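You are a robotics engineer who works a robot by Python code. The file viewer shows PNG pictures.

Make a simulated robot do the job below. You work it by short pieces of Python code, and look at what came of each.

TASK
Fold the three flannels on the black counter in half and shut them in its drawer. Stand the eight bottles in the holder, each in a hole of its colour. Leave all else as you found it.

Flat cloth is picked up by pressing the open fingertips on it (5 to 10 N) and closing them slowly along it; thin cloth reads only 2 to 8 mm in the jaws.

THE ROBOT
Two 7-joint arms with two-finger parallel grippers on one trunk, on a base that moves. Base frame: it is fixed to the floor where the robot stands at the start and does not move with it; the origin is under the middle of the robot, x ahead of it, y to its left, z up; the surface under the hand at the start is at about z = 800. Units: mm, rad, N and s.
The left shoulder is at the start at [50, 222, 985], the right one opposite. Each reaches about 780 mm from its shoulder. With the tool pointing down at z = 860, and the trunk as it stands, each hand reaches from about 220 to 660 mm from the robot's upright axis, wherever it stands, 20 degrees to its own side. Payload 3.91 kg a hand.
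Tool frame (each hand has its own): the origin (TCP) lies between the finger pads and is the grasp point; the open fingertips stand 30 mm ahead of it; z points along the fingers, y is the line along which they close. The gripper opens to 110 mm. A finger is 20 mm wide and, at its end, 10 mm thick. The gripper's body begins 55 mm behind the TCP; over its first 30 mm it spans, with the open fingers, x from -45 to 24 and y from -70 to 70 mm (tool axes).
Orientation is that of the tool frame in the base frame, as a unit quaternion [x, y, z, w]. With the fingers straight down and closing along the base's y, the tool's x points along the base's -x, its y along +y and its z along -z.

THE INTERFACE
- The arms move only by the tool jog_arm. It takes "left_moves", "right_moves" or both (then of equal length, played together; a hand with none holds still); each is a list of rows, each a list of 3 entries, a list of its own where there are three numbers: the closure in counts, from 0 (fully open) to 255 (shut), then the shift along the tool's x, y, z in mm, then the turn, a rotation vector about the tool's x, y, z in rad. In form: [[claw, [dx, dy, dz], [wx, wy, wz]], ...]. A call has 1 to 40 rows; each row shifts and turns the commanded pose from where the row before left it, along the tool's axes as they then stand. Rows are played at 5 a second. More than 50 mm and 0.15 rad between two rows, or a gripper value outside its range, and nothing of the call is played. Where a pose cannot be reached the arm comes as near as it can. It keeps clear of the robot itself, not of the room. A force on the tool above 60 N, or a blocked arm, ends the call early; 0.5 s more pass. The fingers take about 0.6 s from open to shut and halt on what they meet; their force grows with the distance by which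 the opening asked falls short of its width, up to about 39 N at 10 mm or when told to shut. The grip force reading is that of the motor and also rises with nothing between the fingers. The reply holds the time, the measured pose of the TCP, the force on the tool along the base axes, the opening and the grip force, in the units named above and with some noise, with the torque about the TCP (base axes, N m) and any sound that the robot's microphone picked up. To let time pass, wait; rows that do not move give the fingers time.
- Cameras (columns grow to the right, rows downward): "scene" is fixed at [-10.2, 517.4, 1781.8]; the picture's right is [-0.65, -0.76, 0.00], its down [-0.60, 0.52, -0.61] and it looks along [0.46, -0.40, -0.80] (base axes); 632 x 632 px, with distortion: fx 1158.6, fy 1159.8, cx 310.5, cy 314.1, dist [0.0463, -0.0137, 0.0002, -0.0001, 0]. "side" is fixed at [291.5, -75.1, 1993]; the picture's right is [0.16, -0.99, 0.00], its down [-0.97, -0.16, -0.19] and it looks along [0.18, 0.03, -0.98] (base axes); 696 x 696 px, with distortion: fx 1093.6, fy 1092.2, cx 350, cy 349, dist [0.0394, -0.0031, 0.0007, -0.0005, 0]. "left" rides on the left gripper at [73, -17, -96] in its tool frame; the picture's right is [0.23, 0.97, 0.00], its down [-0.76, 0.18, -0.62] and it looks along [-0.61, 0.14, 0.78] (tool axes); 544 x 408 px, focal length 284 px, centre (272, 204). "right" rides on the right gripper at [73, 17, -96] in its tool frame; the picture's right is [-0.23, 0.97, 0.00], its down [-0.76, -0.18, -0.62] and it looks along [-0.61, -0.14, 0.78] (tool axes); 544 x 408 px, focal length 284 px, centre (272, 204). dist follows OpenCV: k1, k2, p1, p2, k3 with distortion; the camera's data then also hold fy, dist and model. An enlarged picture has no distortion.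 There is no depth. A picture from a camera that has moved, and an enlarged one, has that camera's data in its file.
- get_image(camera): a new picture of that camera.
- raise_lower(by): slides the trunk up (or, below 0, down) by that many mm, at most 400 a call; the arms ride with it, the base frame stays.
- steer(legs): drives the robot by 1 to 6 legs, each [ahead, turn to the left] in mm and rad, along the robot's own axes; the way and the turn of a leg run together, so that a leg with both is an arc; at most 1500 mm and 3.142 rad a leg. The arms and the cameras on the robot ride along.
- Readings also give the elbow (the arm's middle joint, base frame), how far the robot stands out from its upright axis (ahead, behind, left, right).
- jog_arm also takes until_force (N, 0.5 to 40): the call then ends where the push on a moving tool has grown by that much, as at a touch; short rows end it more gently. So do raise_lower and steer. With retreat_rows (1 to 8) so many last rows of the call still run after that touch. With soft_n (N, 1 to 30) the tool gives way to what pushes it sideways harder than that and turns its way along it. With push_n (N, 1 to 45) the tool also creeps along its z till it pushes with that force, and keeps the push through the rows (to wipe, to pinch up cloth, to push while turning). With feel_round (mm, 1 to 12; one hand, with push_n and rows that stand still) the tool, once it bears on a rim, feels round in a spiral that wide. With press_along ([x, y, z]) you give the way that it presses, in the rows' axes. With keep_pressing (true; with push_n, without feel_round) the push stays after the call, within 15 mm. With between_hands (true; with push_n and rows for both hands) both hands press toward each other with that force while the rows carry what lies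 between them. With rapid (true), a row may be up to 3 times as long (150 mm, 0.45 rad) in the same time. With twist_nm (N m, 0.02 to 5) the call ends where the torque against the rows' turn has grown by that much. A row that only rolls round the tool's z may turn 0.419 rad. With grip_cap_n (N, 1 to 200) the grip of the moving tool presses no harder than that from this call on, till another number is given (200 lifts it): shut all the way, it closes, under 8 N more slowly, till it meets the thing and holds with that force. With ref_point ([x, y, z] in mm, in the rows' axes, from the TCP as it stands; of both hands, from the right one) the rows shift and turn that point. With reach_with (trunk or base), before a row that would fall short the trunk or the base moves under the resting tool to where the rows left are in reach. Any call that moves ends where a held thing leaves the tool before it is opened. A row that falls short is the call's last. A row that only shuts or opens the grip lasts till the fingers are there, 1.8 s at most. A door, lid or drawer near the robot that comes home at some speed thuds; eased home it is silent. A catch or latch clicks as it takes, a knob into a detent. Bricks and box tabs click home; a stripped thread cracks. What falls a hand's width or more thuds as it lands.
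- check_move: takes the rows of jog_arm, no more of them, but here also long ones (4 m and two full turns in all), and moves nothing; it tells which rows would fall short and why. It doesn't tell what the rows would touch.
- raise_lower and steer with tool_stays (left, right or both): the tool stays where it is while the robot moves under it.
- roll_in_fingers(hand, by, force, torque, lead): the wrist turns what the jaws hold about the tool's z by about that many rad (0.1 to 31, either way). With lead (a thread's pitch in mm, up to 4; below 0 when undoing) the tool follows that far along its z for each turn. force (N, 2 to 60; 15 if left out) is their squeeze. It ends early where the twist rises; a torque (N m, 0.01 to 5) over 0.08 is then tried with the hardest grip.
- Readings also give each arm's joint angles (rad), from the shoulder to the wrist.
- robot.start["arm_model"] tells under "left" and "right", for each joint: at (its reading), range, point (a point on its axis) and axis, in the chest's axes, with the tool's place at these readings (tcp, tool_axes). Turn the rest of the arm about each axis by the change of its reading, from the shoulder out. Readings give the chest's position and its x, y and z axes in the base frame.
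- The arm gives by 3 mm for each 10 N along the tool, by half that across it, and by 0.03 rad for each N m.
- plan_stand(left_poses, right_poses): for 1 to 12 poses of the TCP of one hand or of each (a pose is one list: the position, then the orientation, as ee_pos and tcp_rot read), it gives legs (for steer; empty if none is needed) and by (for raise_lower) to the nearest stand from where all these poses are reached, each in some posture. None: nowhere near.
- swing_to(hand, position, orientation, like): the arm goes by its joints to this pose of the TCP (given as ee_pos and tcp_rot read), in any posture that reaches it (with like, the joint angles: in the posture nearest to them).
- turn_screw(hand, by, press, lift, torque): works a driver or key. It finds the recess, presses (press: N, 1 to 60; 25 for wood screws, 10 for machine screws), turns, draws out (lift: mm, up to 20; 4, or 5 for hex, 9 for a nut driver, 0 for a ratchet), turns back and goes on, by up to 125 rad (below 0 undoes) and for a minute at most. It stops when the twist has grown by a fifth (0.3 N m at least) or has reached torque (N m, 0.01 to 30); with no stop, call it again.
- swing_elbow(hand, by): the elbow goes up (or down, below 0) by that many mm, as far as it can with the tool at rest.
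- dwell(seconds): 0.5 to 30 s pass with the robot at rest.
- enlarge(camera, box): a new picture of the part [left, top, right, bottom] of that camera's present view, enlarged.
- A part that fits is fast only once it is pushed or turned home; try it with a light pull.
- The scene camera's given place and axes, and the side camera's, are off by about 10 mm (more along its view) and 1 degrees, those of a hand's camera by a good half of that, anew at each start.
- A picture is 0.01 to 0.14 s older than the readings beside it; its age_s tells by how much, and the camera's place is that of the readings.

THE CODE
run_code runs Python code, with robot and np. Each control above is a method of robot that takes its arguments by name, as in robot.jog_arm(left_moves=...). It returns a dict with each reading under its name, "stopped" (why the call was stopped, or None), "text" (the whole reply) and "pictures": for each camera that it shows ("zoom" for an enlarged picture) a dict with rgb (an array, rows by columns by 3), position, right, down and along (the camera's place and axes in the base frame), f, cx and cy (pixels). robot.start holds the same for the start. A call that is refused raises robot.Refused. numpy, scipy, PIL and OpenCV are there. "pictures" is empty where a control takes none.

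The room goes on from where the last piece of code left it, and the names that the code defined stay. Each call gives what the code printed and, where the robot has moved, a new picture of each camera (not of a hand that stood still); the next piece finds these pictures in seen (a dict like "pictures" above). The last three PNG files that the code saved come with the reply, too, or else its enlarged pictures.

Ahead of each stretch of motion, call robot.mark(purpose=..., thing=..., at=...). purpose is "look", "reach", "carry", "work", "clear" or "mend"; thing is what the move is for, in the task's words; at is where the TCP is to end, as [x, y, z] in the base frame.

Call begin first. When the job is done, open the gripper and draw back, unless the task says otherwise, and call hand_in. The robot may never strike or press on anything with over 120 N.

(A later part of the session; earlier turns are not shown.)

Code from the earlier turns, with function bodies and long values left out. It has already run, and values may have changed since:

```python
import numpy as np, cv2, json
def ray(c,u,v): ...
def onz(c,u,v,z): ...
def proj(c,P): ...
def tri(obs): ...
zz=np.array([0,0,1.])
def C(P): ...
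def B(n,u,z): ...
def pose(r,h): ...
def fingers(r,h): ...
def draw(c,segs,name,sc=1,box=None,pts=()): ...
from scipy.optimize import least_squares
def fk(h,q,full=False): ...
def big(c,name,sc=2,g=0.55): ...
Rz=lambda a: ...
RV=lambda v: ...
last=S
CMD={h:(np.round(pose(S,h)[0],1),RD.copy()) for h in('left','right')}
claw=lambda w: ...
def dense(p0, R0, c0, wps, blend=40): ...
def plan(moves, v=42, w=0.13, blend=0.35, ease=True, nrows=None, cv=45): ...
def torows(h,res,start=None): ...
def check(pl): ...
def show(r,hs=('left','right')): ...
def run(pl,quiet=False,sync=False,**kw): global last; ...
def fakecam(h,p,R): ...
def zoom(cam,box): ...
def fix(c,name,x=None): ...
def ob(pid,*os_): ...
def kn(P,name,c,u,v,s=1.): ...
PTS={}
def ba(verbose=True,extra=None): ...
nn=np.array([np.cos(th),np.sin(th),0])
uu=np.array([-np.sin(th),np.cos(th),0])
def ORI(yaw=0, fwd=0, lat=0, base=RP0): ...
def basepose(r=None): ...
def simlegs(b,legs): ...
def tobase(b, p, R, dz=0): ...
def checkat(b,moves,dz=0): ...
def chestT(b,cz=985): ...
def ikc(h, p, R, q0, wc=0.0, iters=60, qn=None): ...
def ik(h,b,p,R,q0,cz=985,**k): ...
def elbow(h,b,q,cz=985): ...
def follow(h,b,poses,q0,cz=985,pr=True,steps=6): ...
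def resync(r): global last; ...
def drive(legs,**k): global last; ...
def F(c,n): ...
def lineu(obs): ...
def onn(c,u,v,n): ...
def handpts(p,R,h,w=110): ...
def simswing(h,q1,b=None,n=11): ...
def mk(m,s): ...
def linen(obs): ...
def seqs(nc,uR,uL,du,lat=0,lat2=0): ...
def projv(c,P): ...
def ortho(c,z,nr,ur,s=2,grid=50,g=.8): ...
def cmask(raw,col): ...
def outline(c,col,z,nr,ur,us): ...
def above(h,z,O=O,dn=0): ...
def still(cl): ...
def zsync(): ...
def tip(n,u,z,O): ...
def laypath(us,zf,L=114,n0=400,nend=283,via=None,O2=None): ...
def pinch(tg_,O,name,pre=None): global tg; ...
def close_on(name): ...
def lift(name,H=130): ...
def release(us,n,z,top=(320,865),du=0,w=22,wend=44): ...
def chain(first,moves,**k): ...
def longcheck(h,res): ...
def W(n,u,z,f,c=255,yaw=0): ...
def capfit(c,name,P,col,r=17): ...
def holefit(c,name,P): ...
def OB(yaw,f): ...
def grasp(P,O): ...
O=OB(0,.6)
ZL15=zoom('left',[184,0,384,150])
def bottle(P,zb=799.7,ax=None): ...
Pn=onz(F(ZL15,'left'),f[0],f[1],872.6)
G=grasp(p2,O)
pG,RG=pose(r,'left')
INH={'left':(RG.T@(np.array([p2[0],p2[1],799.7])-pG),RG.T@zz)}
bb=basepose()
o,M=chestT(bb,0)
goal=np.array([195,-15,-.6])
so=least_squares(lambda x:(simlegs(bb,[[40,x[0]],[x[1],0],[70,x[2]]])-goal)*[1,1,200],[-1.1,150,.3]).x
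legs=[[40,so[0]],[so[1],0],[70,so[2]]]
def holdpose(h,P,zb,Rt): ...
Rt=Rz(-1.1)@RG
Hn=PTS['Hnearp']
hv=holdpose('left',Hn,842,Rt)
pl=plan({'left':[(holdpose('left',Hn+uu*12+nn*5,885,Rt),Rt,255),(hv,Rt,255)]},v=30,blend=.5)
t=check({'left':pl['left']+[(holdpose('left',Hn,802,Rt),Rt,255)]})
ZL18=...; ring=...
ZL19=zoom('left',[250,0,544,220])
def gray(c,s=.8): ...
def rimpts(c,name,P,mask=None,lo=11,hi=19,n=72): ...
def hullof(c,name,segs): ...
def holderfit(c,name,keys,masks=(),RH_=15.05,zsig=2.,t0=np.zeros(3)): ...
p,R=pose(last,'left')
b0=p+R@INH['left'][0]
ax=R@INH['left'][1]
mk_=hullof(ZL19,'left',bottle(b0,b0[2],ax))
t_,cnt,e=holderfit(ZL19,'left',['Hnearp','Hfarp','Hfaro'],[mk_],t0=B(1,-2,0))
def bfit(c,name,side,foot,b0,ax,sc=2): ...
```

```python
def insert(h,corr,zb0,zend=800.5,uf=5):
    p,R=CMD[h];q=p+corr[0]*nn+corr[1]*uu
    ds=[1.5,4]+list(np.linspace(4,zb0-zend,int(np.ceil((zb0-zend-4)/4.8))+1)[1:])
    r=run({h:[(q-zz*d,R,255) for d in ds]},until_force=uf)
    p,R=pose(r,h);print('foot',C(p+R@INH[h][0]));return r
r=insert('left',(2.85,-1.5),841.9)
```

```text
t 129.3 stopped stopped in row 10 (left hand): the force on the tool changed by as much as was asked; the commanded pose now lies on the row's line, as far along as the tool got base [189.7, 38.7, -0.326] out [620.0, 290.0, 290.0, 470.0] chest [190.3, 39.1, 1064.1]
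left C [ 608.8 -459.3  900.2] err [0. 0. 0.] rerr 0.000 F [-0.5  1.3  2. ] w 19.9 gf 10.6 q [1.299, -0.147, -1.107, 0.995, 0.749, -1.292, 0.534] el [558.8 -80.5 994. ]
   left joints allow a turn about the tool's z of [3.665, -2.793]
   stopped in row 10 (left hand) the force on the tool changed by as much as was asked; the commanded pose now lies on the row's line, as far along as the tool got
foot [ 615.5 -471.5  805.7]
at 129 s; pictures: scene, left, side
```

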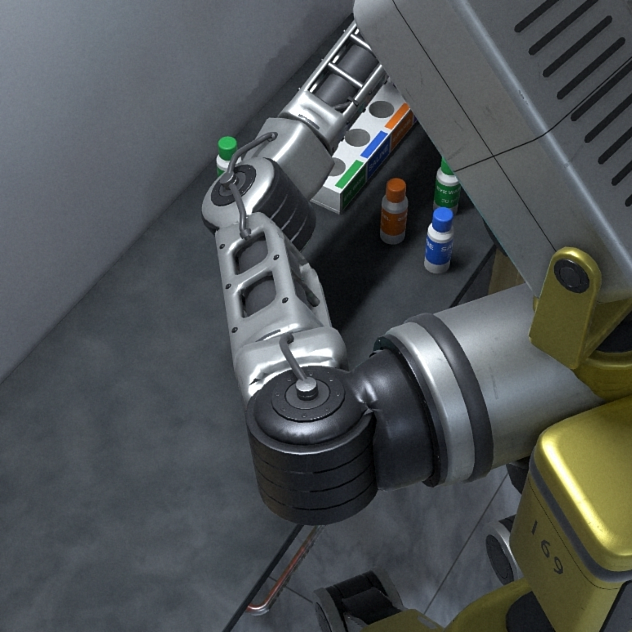

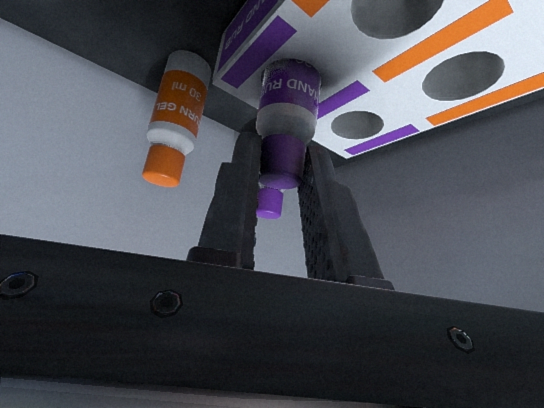

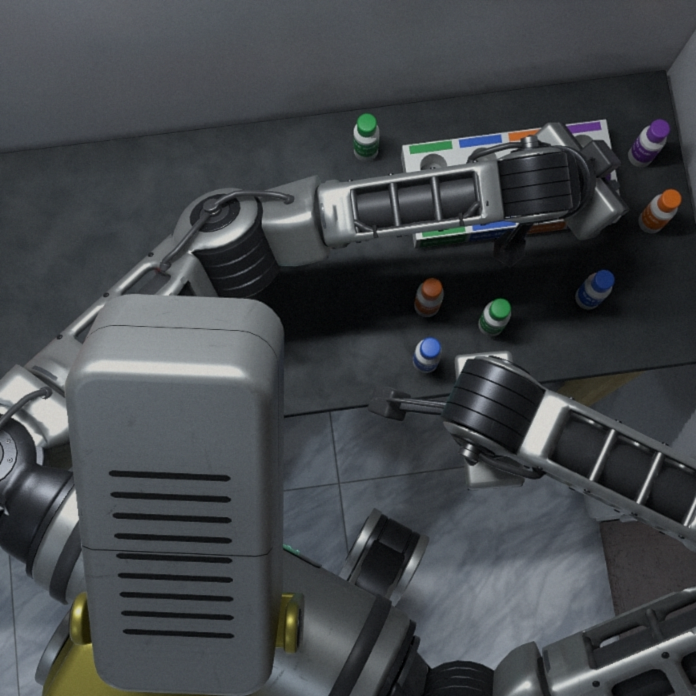

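```python
OFF={'left':B(2.7,-.3,0),'right':np.zeros(3)}
def leave(h,w=36):
    p,R=CMD[h];return {h:[(p,R,claw(w))]}
p,R=CMD['left']
O=OB(-.6,.55);Pb=PTS['g1']+OFF['left'];G=grasp(Pb,O)
pl=chain(leave('left'),{'left':[(p-R[:,2]*30+zz*25,R,claw(40)),(G-O[:,2]*50+zz*15,O,claw(42)),(G,O,claw(40))]},v=32,blend=.45)
t=check(pl);print(len(pl['left']),t[:250],'max n',max(handpts(q,Q,'left',42)[:,0].max() for q,Q,c in pl['left']))
if t.startswith('every'):
    robot.mark(purpose='clear',thing='purple bottle',at=(p-R[:,2]*30+zz*25).tolist())
    r=run({'left':pl['left'][:1]},quiet=True)
    robot.mark(purpose='reach',thing='green bottle',at=G.tolist())
    r=run({'left':pl['left'][1:]})
    Zg=zoom('left',[190,0,390,220])
    f=capfit(Zg,'left',Pb,'g');print('cap',C(onz(F(Zg,'left'),f[0],f[1],872.6)),'aim',C(Pb))
    draw(F(Zg,'left'),bottle(Pb),'a.png',2)
```

```text
14 every row is in reach max n 746.130376183812
t 132.9 stopped None base [189.7, 38.7, -0.326] out [560.0, 290.0, 420.0, 470.0] chest [190.4, 39.1, 1063.9]
left C [ 698.6 -226.8  893.8] err [-0.  -0.1 -0.8] rerr 0.003 F [-1.3  0.9  0.8] w 39.9 gf 0.1 q [1.129, 0.52, -1.03, 1.792, 0.754, -1.667, 1.007] el [639.9  99.7 959. ]
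   left joints allow a turn about the tool's z of [4.363, -2.967]
cap [ 708.8 -232.7  872.6] aim [ 709.1 -233.8  872.7]
at 133 s; pictures: scene, left, side, a.png
```

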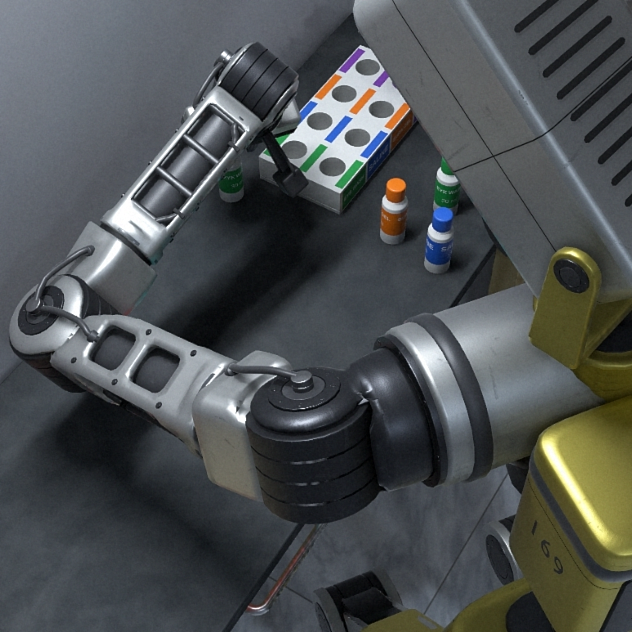

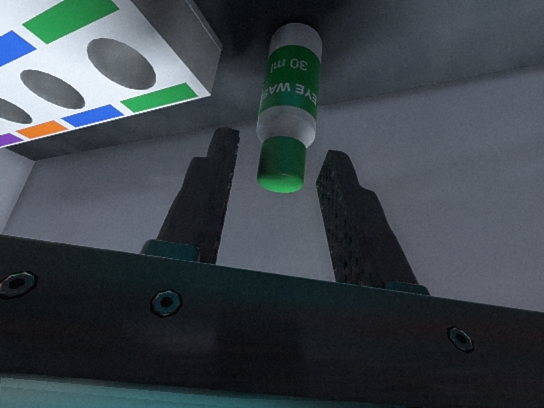

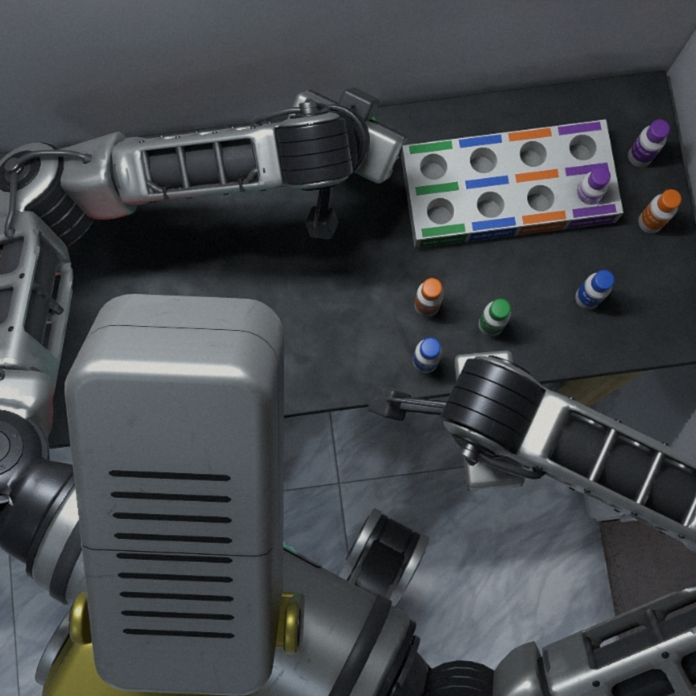

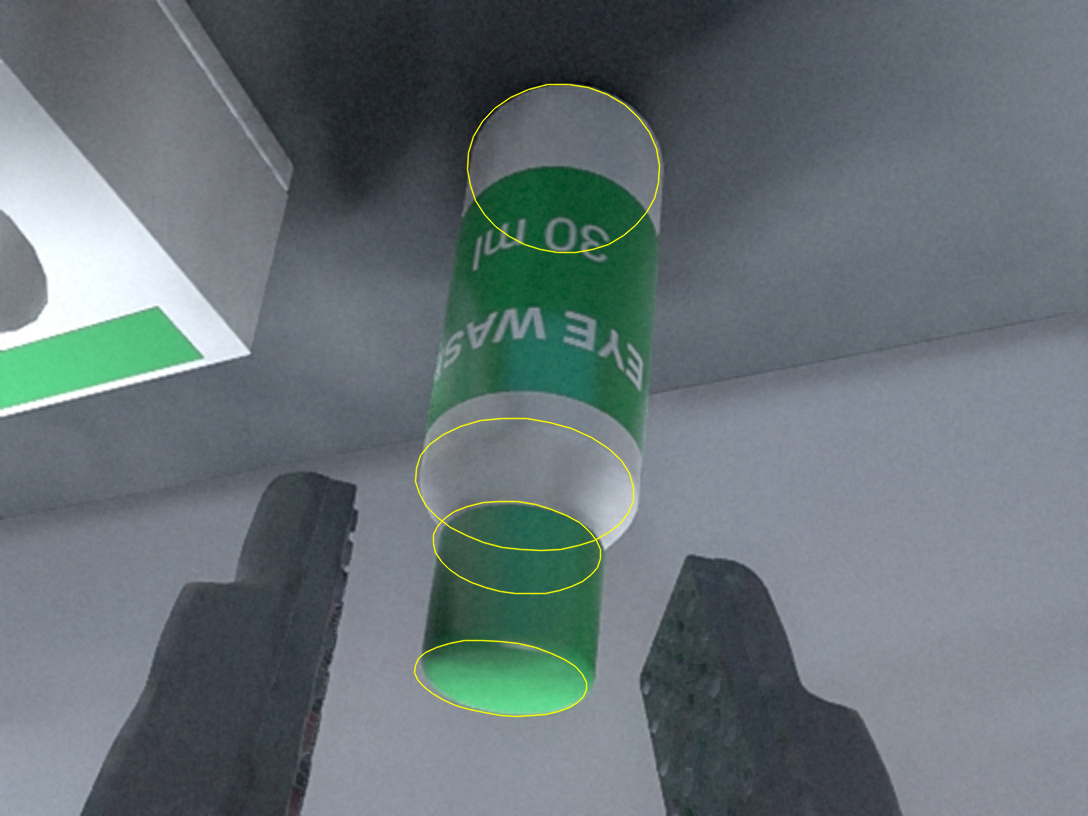

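```python
def labelpts(c,name,b,ax,col):
    cc=F(c,name);h=cv2.cvtColor(cv2.GaussianBlur(np.ascontiguousarray(c['rgb']),(0,0),.7),cv2.COLOR_RGB2HSV).astype(int);H,Sa,V=h[...,0],h[...,1],h[...,2]
    h0={'g':72,'b':112,'o':11,'p':135}[col]
    dH=np.minimum(abs(H-h0),180-abs(H-h0));m=((dH<26)&(Sa>100)&(V>20)).astype(np.uint8)
    e1=np.cross(ax,uu);e1/=np.linalg.norm(e1);e2=np.cross(ax,e1)
    roi=np.zeros_like(m);an=np.linspace(0,6.3,40)
    cv2.fillConvexPoly(roi,cv2.convexHull(np.array([proj(cc,b+ax*z+17*(np.cos(a)*e1+np.sin(a)*e2)) for z in(5,46) for a in an]).astype(np.int32)),1)
    m=cv2.morphologyEx(m*roi,cv2.MORPH_OPEN,np.ones((3,3)))
    ct=max(cv2.findContours(m,cv2.RETR_EXTERNAL,cv2.CHAIN_APPROX_NONE)[0],key=cv2.contourArea)[:,0]
    return ct[::2].astype(float)
def labelfit(c,name,b,ax,col,hL=None,free=False):
    # label: its two sides and its lower edge, on a cylinder of radius 14 along ax
    cc=F(c,name);o_=cc['position'];px=labelpts(c,name,b,ax,col);D=np.array([ray(cc,u+.5,v+.5)[1] for u,v in px]);hL=HL[0] if hL is None else hL
    def parts(x):
        bb_=b+x[0]*nn+x[1]*uu;h_=x[2] if free else hL
        m=np.cross(D,ax);m/=np.linalg.norm(m,axis=1)[:,None];s=m@(bb_-o_)
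        Dp=D-np.outer(D@ax,ax);w=(bb_-o_)-((bb_-o_)@ax)*ax;tc=Dp@w/(Dp*Dp).sum(1);hc=(o_-bb_)@ax+tc*(D@ax)
        X=o_+D*(((bb_+ax*h_-o_)@ax)/(D@ax))[:,None];rad=X-bb_-ax*h_
        near=(rad@w)/np.linalg.norm(w)<-5
        return abs(s)-13.95,hc,np.linalg.norm(rad,axis=1)-13.95,near,s
    x=np.array([0,0,hL])
    for tol in(3,1.5,.7):
        es,hc,ea,near,s=parts(x);S_=(abs(es)<tol)&(hc>hL+2)&(hc<40);A_=near&(abs(ea)<tol)&~S_
        def res(y):
            es,hc,ea,near,s=parts(y);return np.r_[es[S_]*3,ea[A_]*3,0 if free else y[2]-hL,(y[:2]*FREEW if free else [0,0])]
        x=least_squares(res,x,loss='cauchy').x
    es,hc,ea,near,s=parts(x)
    return x,dict(L=int((S_&(s>0)).sum()),R=int((S_&(s<0)).sum()),A=int(A_.sum()),es=round(float(np.median(es[S_])),2),ea=round(float(np.median(abs(ea[A_]))),2))
HL=[11.];FREEW=100
Pm=onz(F(Zg,'left'),f[0],f[1],872.6)
print('label height, green standing',labelfit(Zg,'left',np.array([Pm[0],Pm[1],799.7]),zz,'g',free=True))
print('label height, purple standing',labelfit(ZL15,'left',np.array([Pn[0],Pn[1],799.7]),zz,'p',free=True))
print('label height, purple hover',labelfit(ZL18,'left',b0+B(-.1,1.,0),ax,'p',free=True))
def grip(h,Pm,name):
    p,R=CMD[h];r=run({h:[(p,R,255)]},grip_cap_n=12,quiet=True);pG,RG=pose(r,h)
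    v=RG.T@(np.array([Pm[0],Pm[1],799.7])-pG);v[1]=YC[h];INH[h]=(v,RG.T@zz);print('w',r[h+'_gripper_width'],'gf',r[h+'_grasp_force'],'in hand',v)
    return 17<r[h+'_gripper_width']<23
YC={'left':.7,'right':0.}
def holdc(h,P,zb,R):
    # commanded position that puts the foot at P, given the tool's measured lean
    return np.array([P[0],P[1],zb])-R@INH[h][0]
if grip('left',Pm,'green bottle'):
    p,R=CMD['left'];Hn=PTS['Hfarg']+OFF['left'];hv=holdc('left',Hn,842,pose(last,'left')[1])
    pl=plan({'left':[(p+zz*52,R,255),(hv+zz*12,R,255),(hv,R,255)]},v=24,blend=.3)
    t=check(pl);print(len(pl['left']),t[:200])
    if t.startswith('every'):
        robot.mark(purpose='carry',thing='green bottle',at=(hv-zz*37).tolist())
        r=run(pl)
```

```text
label height, green standing (array([-0. , -0. , 16.3]), {'L': 33, 'R': 29, 'A': 53, 'es': -0.26, 'ea': 0.06})
label height, purple standing (array([-0. ,  0.2, 16.3]), {'L': 37, 'R': 38, 'A': 61, 'es': 0.01, 'ea': 0.06})
label height, purple hover (array([ 0.4, -0. , 15.8]), {'L': 0, 'R': 43, 'A': 66, 'es': -0.44, 'ea': 0.14})
w 19.8 gf 10.7 in hand [39.1  0.7 86.9]
8 every row is in reach
t 136.7 stopped None base [189.8, 38.7, -0.326] out [560.0, 290.0, 350.0, 470.0] chest [190.4, 39.1, 1065.0]
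left C [ 656.9 -297.9  936.3] err [ 0.  -0.5 -0.3] rerr 0.003 F [-1.3  0.5  0.4] w 19.8 gf 10.2 q [1.267, 0.26, -1.066, 1.618, 0.747, -1.765, 1.073] el [626.8  19.  987. ]
   left joints allow a turn about the tool's z of [4.363, -2.618]
at 137 s; pictures: scene, left, side
```

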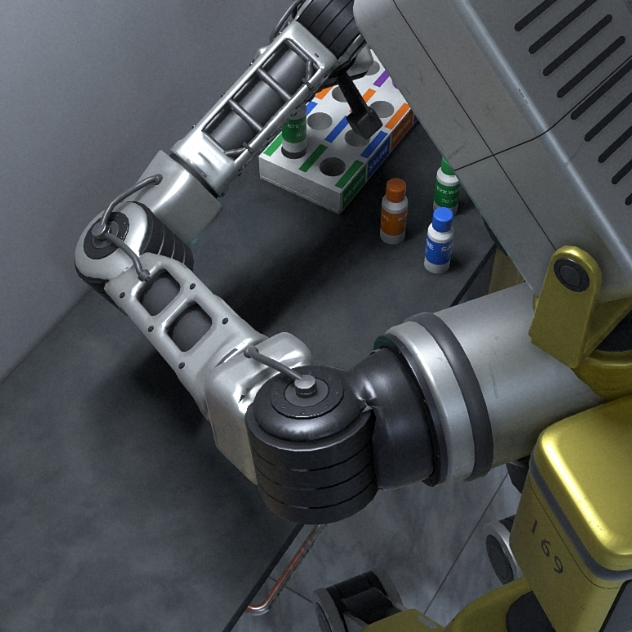

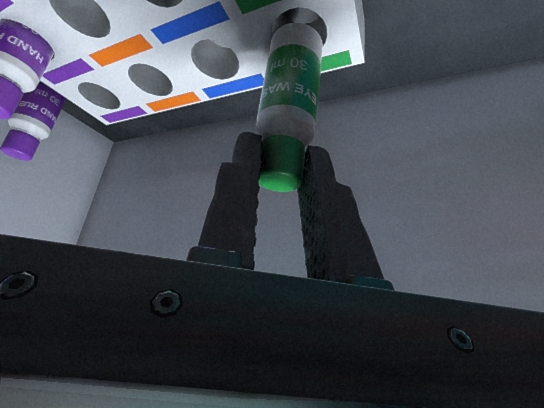

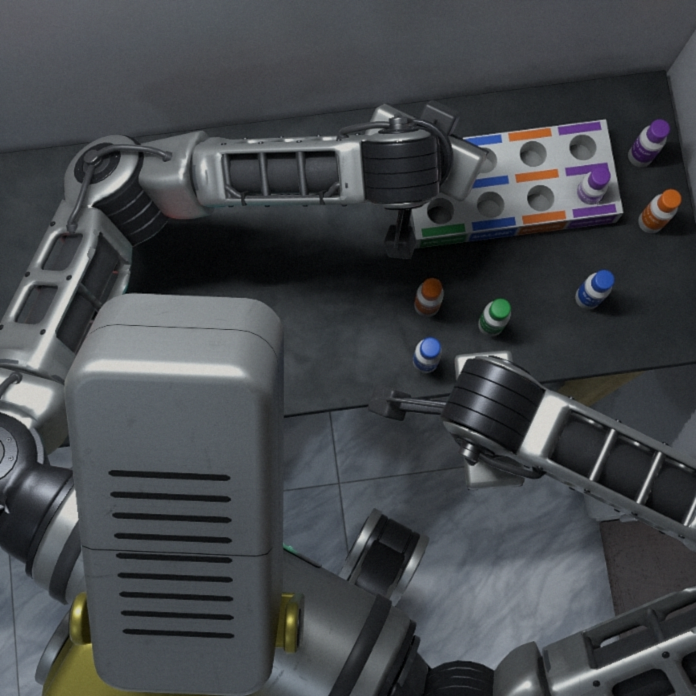

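```python
HL=[16.3]
FILLED={'Hnearp'}
def align(h,key,col,others,box):
    Z=zoom(h,box);Zb=zoom(h,[205,0,385,135] if h=='left' else [175,0,355,135]);p,R=pose(last,h);b=p+R@INH[h][0];ax=R@INH[h][1]
    masks=[hullof(Z,h,bottle(b,b[2],ax))]+[hullof(Z,h,bottle(PTS[k]+OFF[h],834)[:64]+bottle(PTS[k]+OFF[h],805)[32:]) for k in FILLED if (PTS[k]-F(Z,h)['position'])@F(Z,h)['along']>60]
    t_,cnt,e=holderfit(Z,h,[key]+others,masks,t0=OFF[h])
    x,info=labelfit(Zb,h,b,ax,col);bf=b+x[0]*nn+x[1]*uu
    corr=C(PTS[key]+t_-bf)[:2]
    print('holder off',C(t_),cnt,e,'| bottle off',x[:2],info,'| corr',np.round(corr,2).tolist(),'foot z %.1f'%b[2],'lean',C(ax)[:2]*57.3)
    draw(F(Z,h),sum([ring(PTS[k]+t_) for k in [key]+others],[])+bottle(bf,bf[2],ax)[:32]+bottle(bf+ax*16.3,(bf+ax*16.3)[2],ax)[:32],'a.png',2)
    return corr,b[2]-t_[2],t_
corr,zb,t_=align('left','Hfarg','g',['Hfarb','Hfaro'],[110,0,370,195])
```

```text
holder off [2.9 0.2 0.5] {'Hfarg': 32, 'Hfarb': 66, 'Hfaro': 72} 0.11 | bottle off [ 0.1 -0.1] {'L': 47, 'R': 0, 'A': 74, 'es': 0.04, 'ea': 0.07} | corr [0.14, 1.11] foot z 841.7 lean [0. 0.]
at 137 s; pictures: a.png
```

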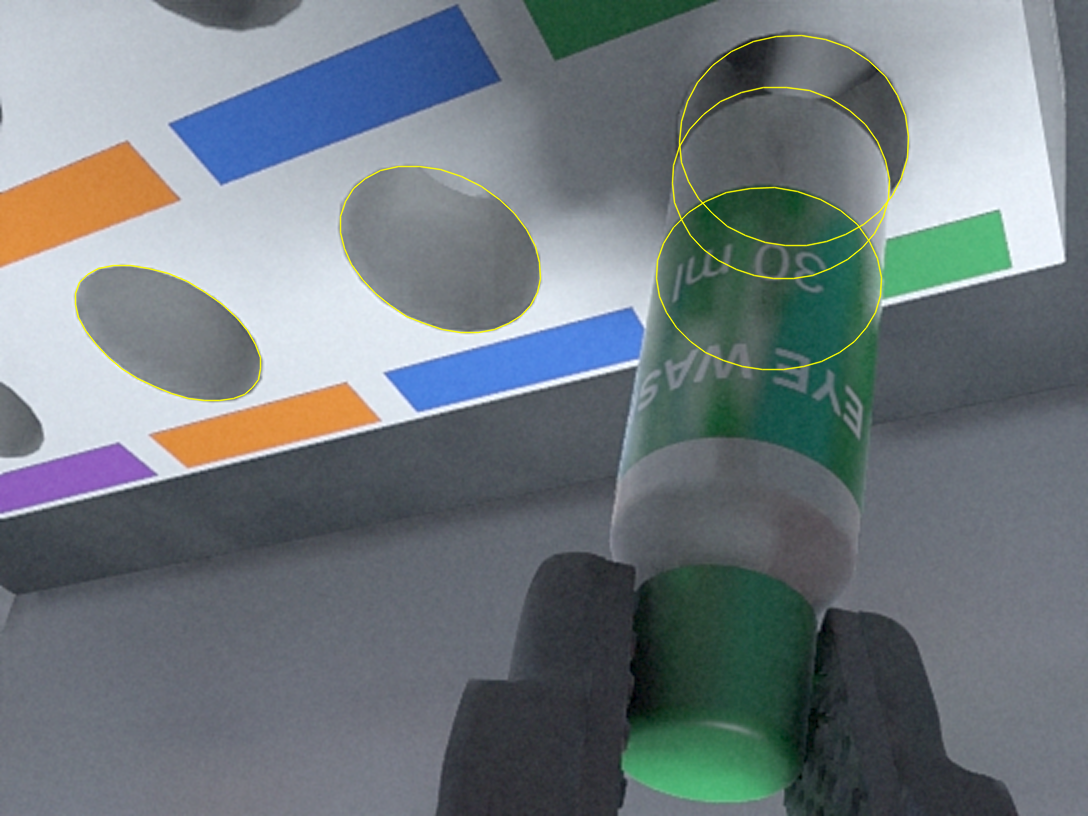

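```python
r=insert('left',(.35,.95),zb,zend=802)
bb=basepose();OR_=OB(-1.45,.45)
qR=np.array(last['right_joint angles'])
seq=[CMD['right']]+[(grasp(PTS[k],OR_)+zz*dz,OR_) for k,dz in(('p1',60),('p1',0),('Hfarp',45),('o1',0),('Hfaro',45),('b1',0),('b1',100),('Hfarb',45),('o2',0),('Hnearo',45),('b2',0),('b2',100),('Hnearb',45),('g2',0),('Hnearg',45))]
follow('right',bb,seq,qR,1064);
for k in('p1','o1','Hfarp'):
    hp=handpts(grasp(PTS[k],OR_),OR_,'right',40);print(k,'min u',hp[:,1].min().round(),'max n',hp[:,0].max().round(),'body/camera min z',hp[[0,1,2,3,4,5,6,7,12,13,14,15],2].min().round())
```

```text
t 139.1 stopped None base [189.8, 38.7, -0.326] out [560.0, 290.0, 350.0, 470.0] chest [190.0, 39.2, 1065.1]
left C [ 657.  -296.5  900.1] err [-0.2 -0.1  2.7] rerr 0.005 F [-1.1  0.3  5.2] w 19.8 gf 10.4 q [1.194, 0.281, -1.1, 1.634, 0.689, -1.7, 1.087] el [624.3  28.1 967. ]
   left joints allow a turn about the tool's z of [4.363, -2.618]
foot [ 667.3 -303.1  805.6]
right [ 350.6 -294.9  998.7] [2.19, 0.72, -1.7, 2.28, -1.09, 1.58, -0.62] err 0.0 0.000 marg 0.23 el [ 157.5 -488.3 1199.8]
right [ 656.5 -533.   955.2] [1.7, -0.16, -1.86, 0.14, -1.66, 1.46, -2.01] err 1.3 0.003 marg 0.10 el [ 379.3 -340.9 1095.5]
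right [ 656.5 -533.   895.2] [1.6, -0.09, -1.73, 0.28, -1.84, 1.4, -1.9] err 0.0 0.000 marg 0.24 el [ 372.4 -360.1 1068.5]
right [ 662.9 -460.4  940.2] [1.72, -0.05, -1.75, 0.62, -1.78, 1.55, -1.65] err 0.0 0.000 marg 0.35 el [ 364.5 -369.9 1103.3]
right [ 577.8 -530.7  895.2] [1.72, 0.37, -1.85, 1.15, -1.8, 1.45, -1.51] err 0.0 0.000 marg 0.56 el [ 281.9 -465.2 1102. ]
right [ 662.9 -404.6  940.2] [1.76, -0.08, -1.81, 0.77, -1.7, 1.57, -1.48] err 0.0 0.000 marg 0.32 el [ 366.9 -361.3 1115.5]
right [ 500.5 -445.8  895.2] [1.87, 0.52, -1.95, 1.74, -1.76, 1.5, -1.11] err 0.0 0.000 marg 0.50 el [ 238.  -485.3 1135.3]
right [ 500.5 -445.8  995.2] [2.08, 0.51, -1.91, 1.68, -1.56, 1.61, -1.23] err 0.0 0.000 marg 0.40 el [ 223.5 -470.8 1190.3]
right [ 663.  -348.8  940.2] [1.81, -0.16, -1.87, 0.84, -1.61, 1.58, -1.36] err 0.0 0.000 marg 0.25 el [ 374.2 -339.9 1127.2]
right [ 515.9 -266.7  895.2] [1.94, 0.07, -1.93, 1.76, -1.55, 1.54, -0.69] err 0.0 0.000 marg 0.47 el [ 332.1 -392.6 1165.6]
right [ 611.1 -404.6  940.2] [1.88, 0.12, -1.92, 1.19, -1.6, 1.53, -1.28] err 0.0 0.000 marg 0.47 el [ 327.7 -407.6 1148.4]
right [ 453.2 -256.   895.2] [2.01, 0.13, -1.94, 2.03, -1.51, 1.52, -0.5] err 0.0 0.000 marg 0.48 el [ 314.  -403.2 1184.9]
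right [ 453.2 -256.   995.2] [2.27, 0.18, -1.84, 1.97, -1.25, 1.58, -0.68] err 0.0 0.000 marg 0.42 el [ 272.1 -390.9 1249.7]
right [ 611.2 -348.8  940.2] [1.92, 0.03, -1.94, 1.24, -1.53, 1.54, -1.16] err 0.0 0.000 marg 0.43 el [ 341.3 -382.6 1160. ]
right [ 484.6 -334.1  895.2] [1.97, 0.3, -1.98, 1.91, -1.62, 1.51, -0.76] err 0.0 0.000 marg 0.50 el [ 283.6 -443.1 1167.9]
right [ 611.2 -293.   940.2] [1.92, -0.07, -1.89, 1.25, -1.52, 1.59, -1.06] err 0.0 0.000 marg 0.33 el [ 356.7 -356.6 1159.4]
p1 min u -558.0 max n 728.0 body/camera min z 926.0
o1 min u -556.0 max n 649.0 body/camera min z 926.0
Hfarp min u -486.0 max n 734.0 body/camera min z 926.0
at 139 s; pictures: scene, left, side
```

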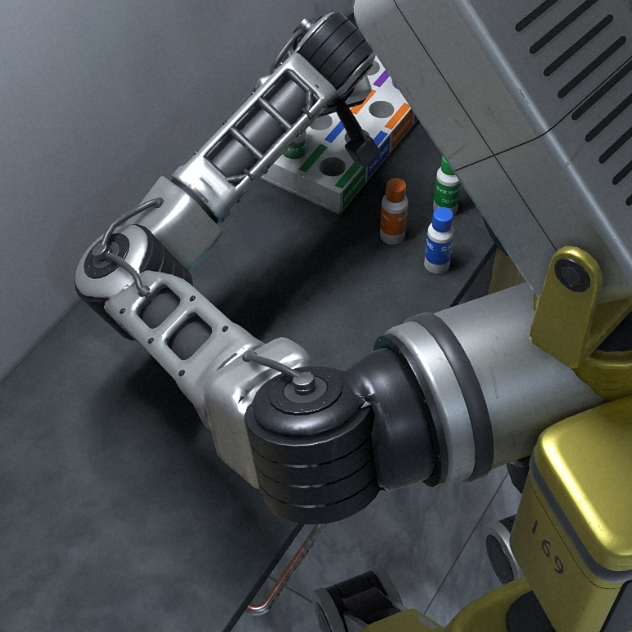

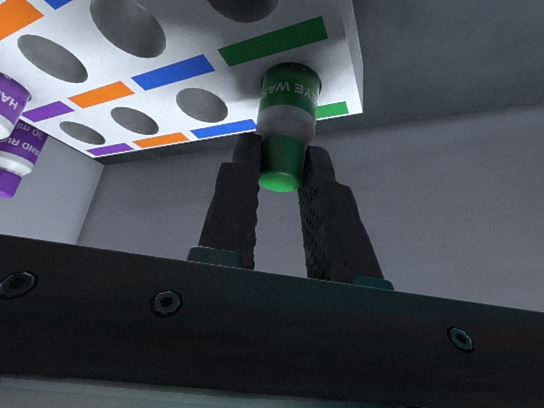

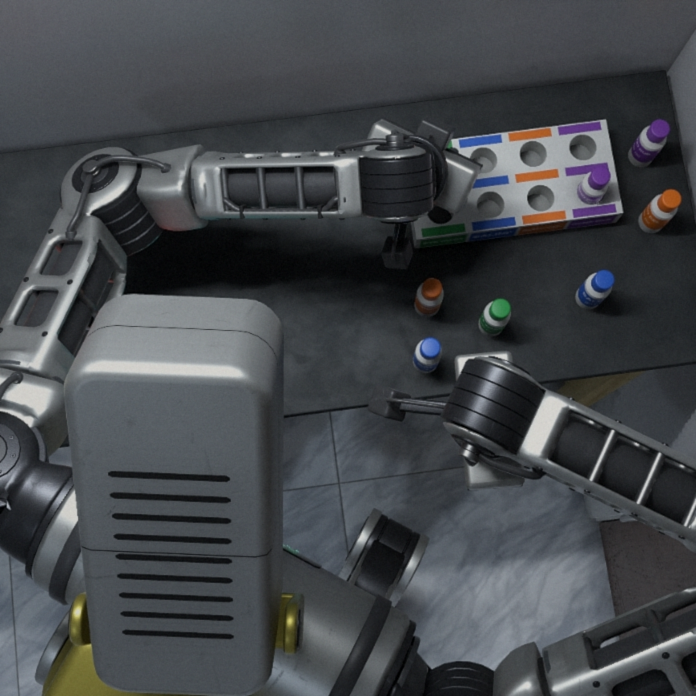

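```python
FILLED.add('Hfarg')
p,R=CMD['left'];CMD['left']=(p+zz*1.5,R)
robot.mark(purpose='clear',thing='green bottle',at=B(560,120,990).tolist())
CMD['left']=(p,R);r=run({'left':[(p+zz*1.5,R,claw(36))]},quiet=True);p,R=CMD['left']
CMD['right']=pose(last,'right')
O=OB(-1.2,.5);Pb=PTS['p1']+OFF['left'];G=grasp(Pb,O)
pl=plan({'left':[(p-R[:,2]*30+zz*25,R,claw(44)),(B(625,-100,985),OB(-.5,.4),claw(70)),(B(610,90,985),OB(-.3,.15),claw(110))],
         'right':[(CMD['right'][0]+nn*15,None,None),(B(500,-390,985),OB(-1.35,.35),None),(G-O[:,2]*45,O,claw(40))]},v=38,blend=.45)
t=check({'left':pl['left']+[pl['left'][-1]]*2,'right':pl['right']+[(G-O[:,2]*20,O,0),(G,O,0)]});print(len(pl['left']),t[:350],'max n',max(handpts(q,Q,'left',42)[:,0].max() for q,Q,c in pl['left']))
if t.startswith('every'):
    robot.mark(purpose='reach',thing='purple bottle',at=G.tolist())
    r=run(pl)
    Zg=zoom('right',[160,0,380,165])
    f=capfit(Zg,'right',Pb,'p');Pm=onz(F(Zg,'right'),f[0],f[1],872.6);print('cap',C(Pm),'aim',C(Pb),np.array(f[4])/f[5])
    draw(F(Zg,'right'),bottle(Pm)+fingers(last,'right'),'a.png',2)
```

```text
14 every row is in reach max n 700.3667936184181
t 142.9 stopped None base [189.8, 38.7, -0.326] out [690.0, 290.0, 580.0, 320.0] chest [190.3, 39.1, 1064.4]
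left C [610.   89.9 985.7] err [ 0.  -0.1  0.7] rerr 0.006 F [-0.1 -2.3 -0.3] w 107.5 gf 0.1 q [1.578, 1.573, -1.079, 2.403, 1.812, -1.847, 1.171] el [ 549.8  366.6 1074. ]
right C [ 648.4 -512.3  934.7] err [-0.1  0.4  0.3] rerr 0.004 F [-2.1  1.4 -0.6] w 39.3 gf 0.1 q [1.73, 0.169, -1.782, 0.864, -1.815, 1.388, -1.838] el [ 326.6 -423.7 1107. ]
   left joints allow a turn about the tool's z of [4.189, -1.745]
   right joints allow a turn about the tool's z of [4.887, -1.047]
cap [ 660.  -545.2  872.6] aim [ 660.4 -543.4  872.6] [27.2 21.3]
at 143 s; pictures: scene, right, left, side, a.png
```

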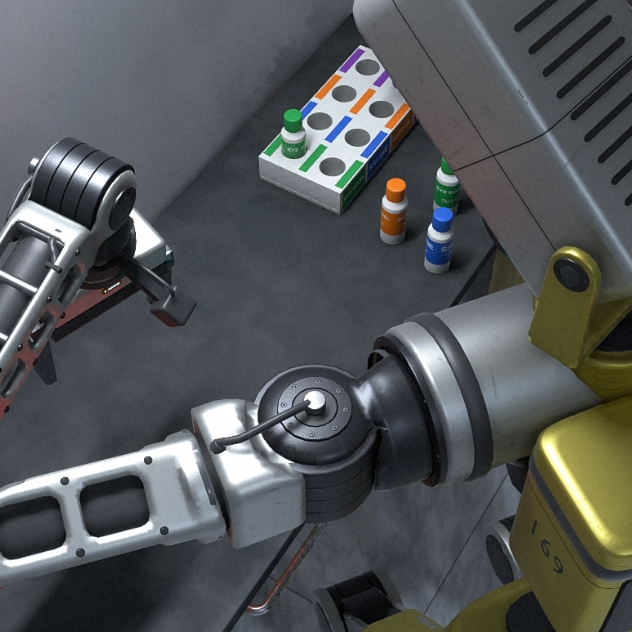

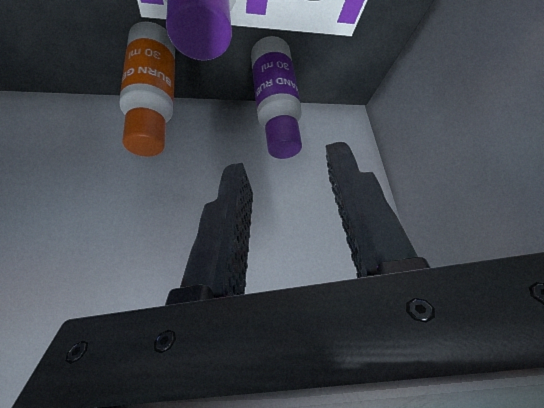

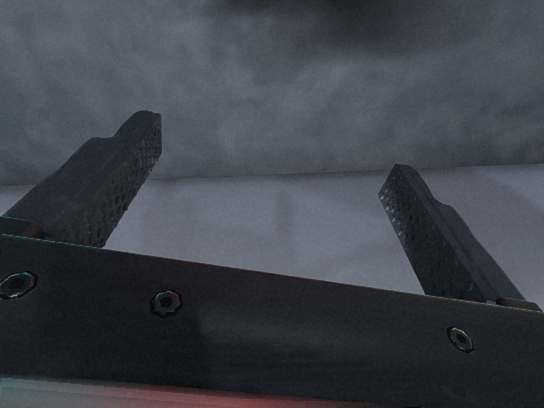

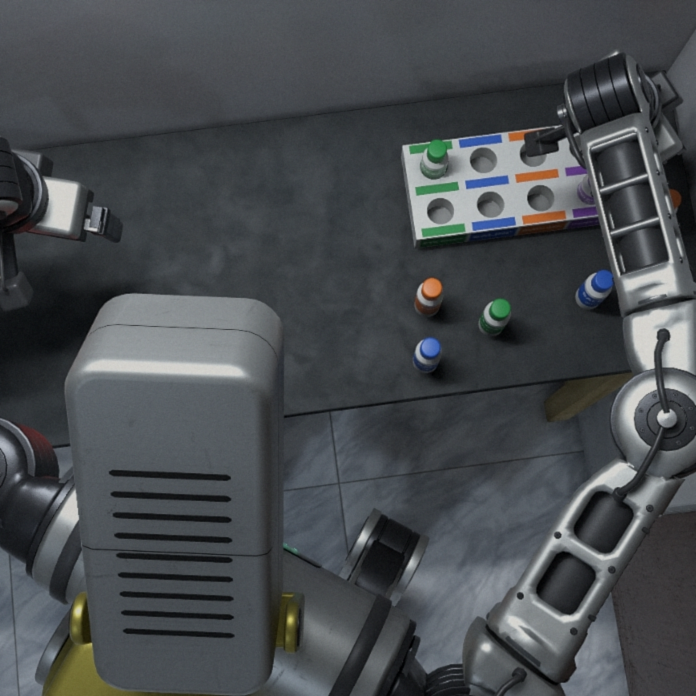

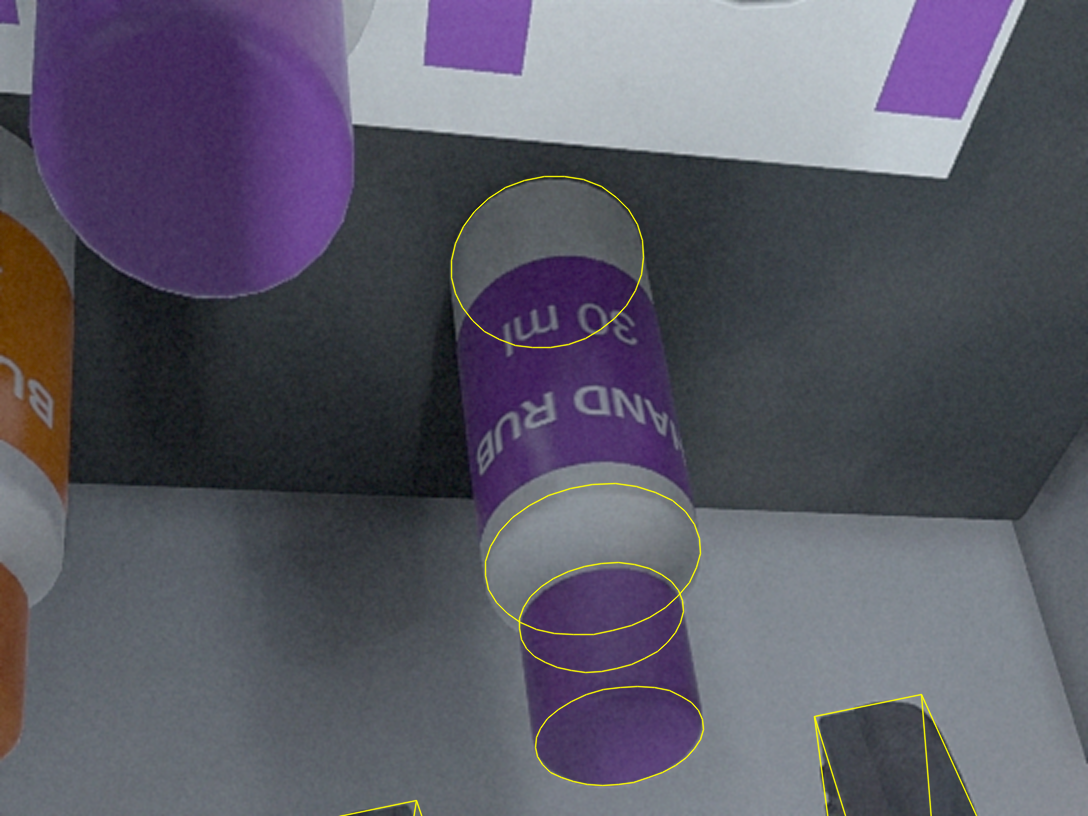

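```python
OFF['right']=B(2.3,-2.,0)
G=grasp(Pm,O)
r=run(plan({'right':[(G,O,claw(36))]},v=18))
def carry(h,key,name,H=52,via=None,Rt=None):
    p,R=CMD[h];Rm=pose(last,h)[1];Rt=R if Rt is None else Rt
    hv=holdc(h,PTS[key]+OFF[h],842,Rt@R.T@Rm)
    wp=[(p+zz*H,R,255)]+([] if via is None else [(holdc(h,B(*via,0),799.7+H+2,Rm),R,255)])+[(hv+zz*(H-40),Rt,255),(hv,Rt,255)]
    pl=plan({h:wp},v=28,blend=.3)
    # clearance of the carried bottle from all that stands
    worst=(99,None)
    for i in range(1,len(pl[h])):
        for s in(.33,.66,1):
            ft=pl[h][i-1][0]*(1-s)+pl[h][i][0]*s+pl[h][i][1]@INH[h][0]
            for k,(Q,top) in standing().items():
                if ft[2]<top+6:
                    d=np.linalg.norm((ft-Q)[:2])-28
                    if d<worst[0]: worst=(round(d,1),k)
            c_=C(ft-OFF[h])
            if 568<c_[0]<708 and -517<c_[1]<-257 and ft[2]<840.5: worst=(-1,'holder')
    t=check(pl);print(len(pl[h]),t[:200],'clearance',worst)
    if not t.startswith('every') or worst[0]<8: return False
    robot.mark(purpose='carry',thing=name,at=(hv-zz*36).tolist())
    r=run(pl);return not r['stopped']
LOOSE={'o1','o2','b1','b2','g2'}
def standing(): return {**{k:(PTS[k]+OFF['right'],882) for k in LOOSE},**{k:(PTS[k]+OFF['right'],888) for k in FILLED}}
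if grip('right',Pm,'purple bottle') and carry('right','Hfarp','purple bottle'):
    corr,zb,t_=align('right','Hfarp','p',[],[130,0,390,195])
```

```text
t 144.3 stopped None base [189.7, 38.7, -0.326] out [710.0, 290.0, 580.0, 310.0] chest [190.4, 39.1, 1064.4]
right C [ 656.  -534.7  895. ] err [ 0.1 -0.1  0.1] rerr 0.003 F [-2.9  0.7  0.2] w 36.3 gf 0.0 q [1.644, 0.129, -1.796, 0.714, -1.831, 1.295, -1.908] el [ 336.2 -416.2 1082. ]
   right joints allow a turn about the tool's z of [4.887, -1.047]
w 19.9 gf 11.3 in hand [36.1  0.  89.7]
7 every row is in reach clearance (np.float64(23.5), 'Hnearp')
t 147.7 stopped None base [189.8, 38.7, -0.326] out [670.0, 290.0, 580.0, 300.0] chest [190.5, 39.0, 1064.4]
right C [ 662.5 -461.9  938.5] err [0.3 0.1 0.5] rerr 0.004 F [-2.  -1.9 -1.2] w 19.8 gf 10.5 q [1.742, 0.086, -1.777, 0.888, -1.812, 1.435, -1.738] el [ 341.9 -404.3 1111. ]
   right joints allow a turn about the tool's z of [4.887, -1.222]
holder off [ 1.7 -0.2  2.4] {'Hfarp': 39} 0.05 | bottle off [-0.3  0.4] {'L': 29, 'R': 47, 'A': 78, 'es': -0.01, 'ea': 0.06} | corr [-0.62, 1.6] foot z 842.5 lean [-0.   0.2]
at 148 s; pictures: scene, right, side, a.png
```

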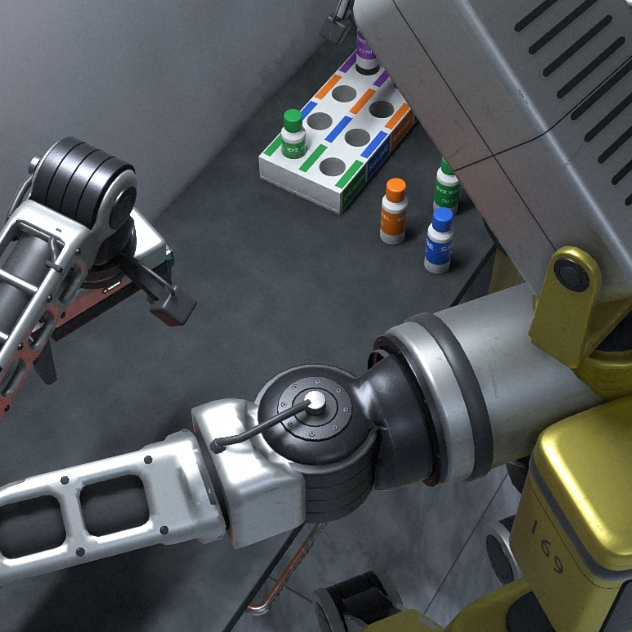

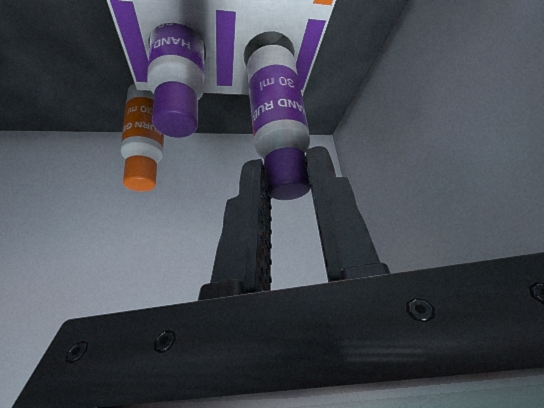

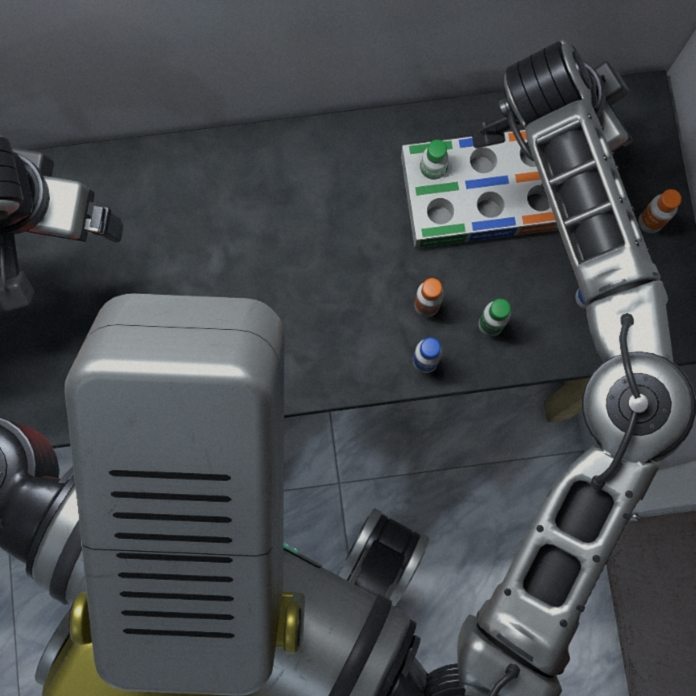

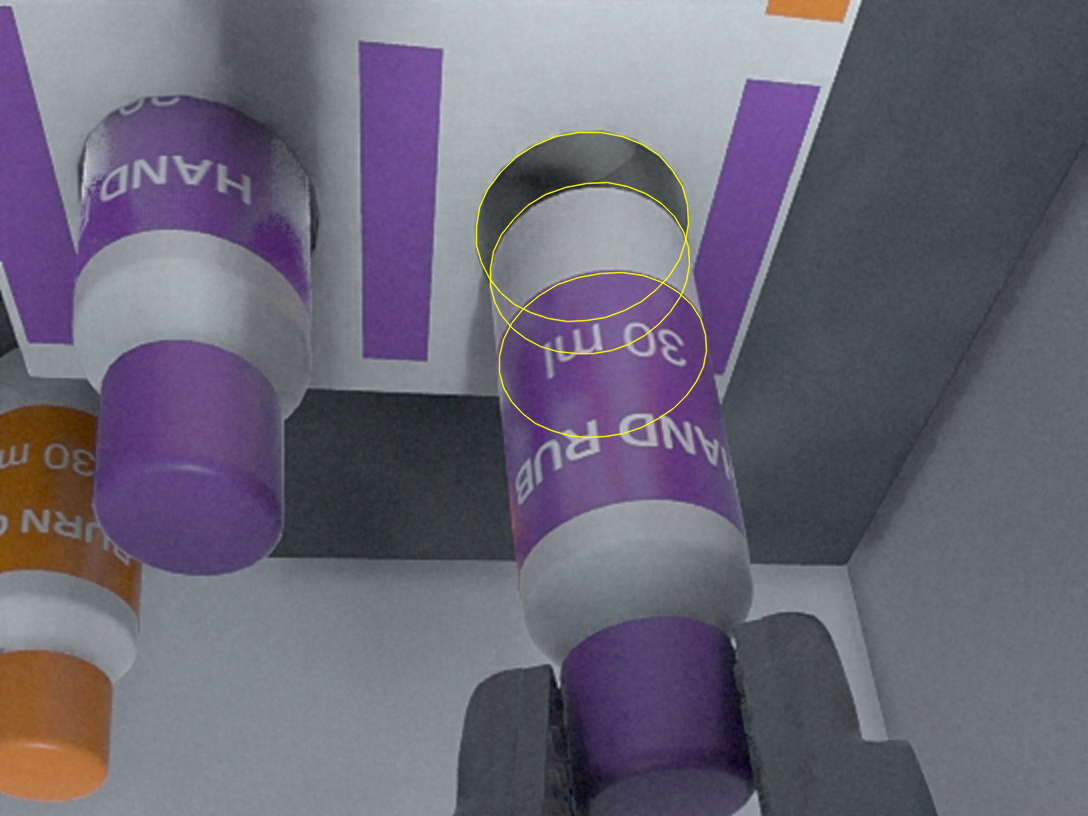

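```python
def align(h,key,col,others,box,pic=True):
    Z=zoom(h,box);Zb=zoom(h,[205,0,385,135] if h=='left' else [175,20,355,155]);p,R=pose(last,h);b=p+R@INH[h][0];ax=R@INH[h][1]
    masks=[hullof(Z,h,bottle(b,b[2],ax))]+[hullof(Z,h,bottle(PTS[k]+OFF[h],834)[:32]+bottle(PTS[k]+OFF[h],805.6)[32:]) for k in FILLED if (PTS[k]+zz*54-F(Z,h)['position'])@F(Z,h)['along']>40]
    t_,cnt,e=holderfit(Z,h,[key]+others,masks,t0=OFF[h],zsig=.05)
    x,info=labelfit(Zb,h,b,ax,col);bf=b+x[0]*nn+x[1]*uu
    corr=C(PTS[key]+t_-bf)[:2]
    print('holder off',C(t_),cnt,e,'| bottle off',x[:2],info,'| corr',np.round(corr,2).tolist(),'foot z %.1f'%b[2],'lean',C(ax)[:2]*57.3)
    if pic: draw(F(Z,h),sum([ring(PTS[k]+t_) for k in [key]+others],[])+bottle(bf,bf[2],ax)[:32]+bottle(bf+ax*16.3,(bf+ax*16.3)[2],ax)[:32],'a.png',1.5)
    good=cnt.get(key,0)>=25 and e<.2 and info['A']>30 and info['ea']<.2 and np.abs(corr).max()<3
    return corr,b[2],t_,good
corr,zb,t_,good=align('right','Hfarp','p',[],[130,0,390,195])
Zs=zoom('scene',[315,0,420,105]);foot=PTS['Hfarp']-corr[0]*nn-corr[1]*uu
draw(F(Zs,'scene'),ring(PTS['Hfarp'])+bottle(foot,zb)[:32],'b.png',1.5)
```

```text
holder off [ 2.1 -1.8  0. ] {'Hfarp': 39} 0.09 | bottle off [-0.3  0.4] {'L': 29, 'R': 48, 'A': 81, 'es': 0.0, 'ea': 0.06} | corr [-0.15, -0.04] foot z 842.5 lean [-0.   0.2]
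at 148 s; pictures: a.png, b.png
```

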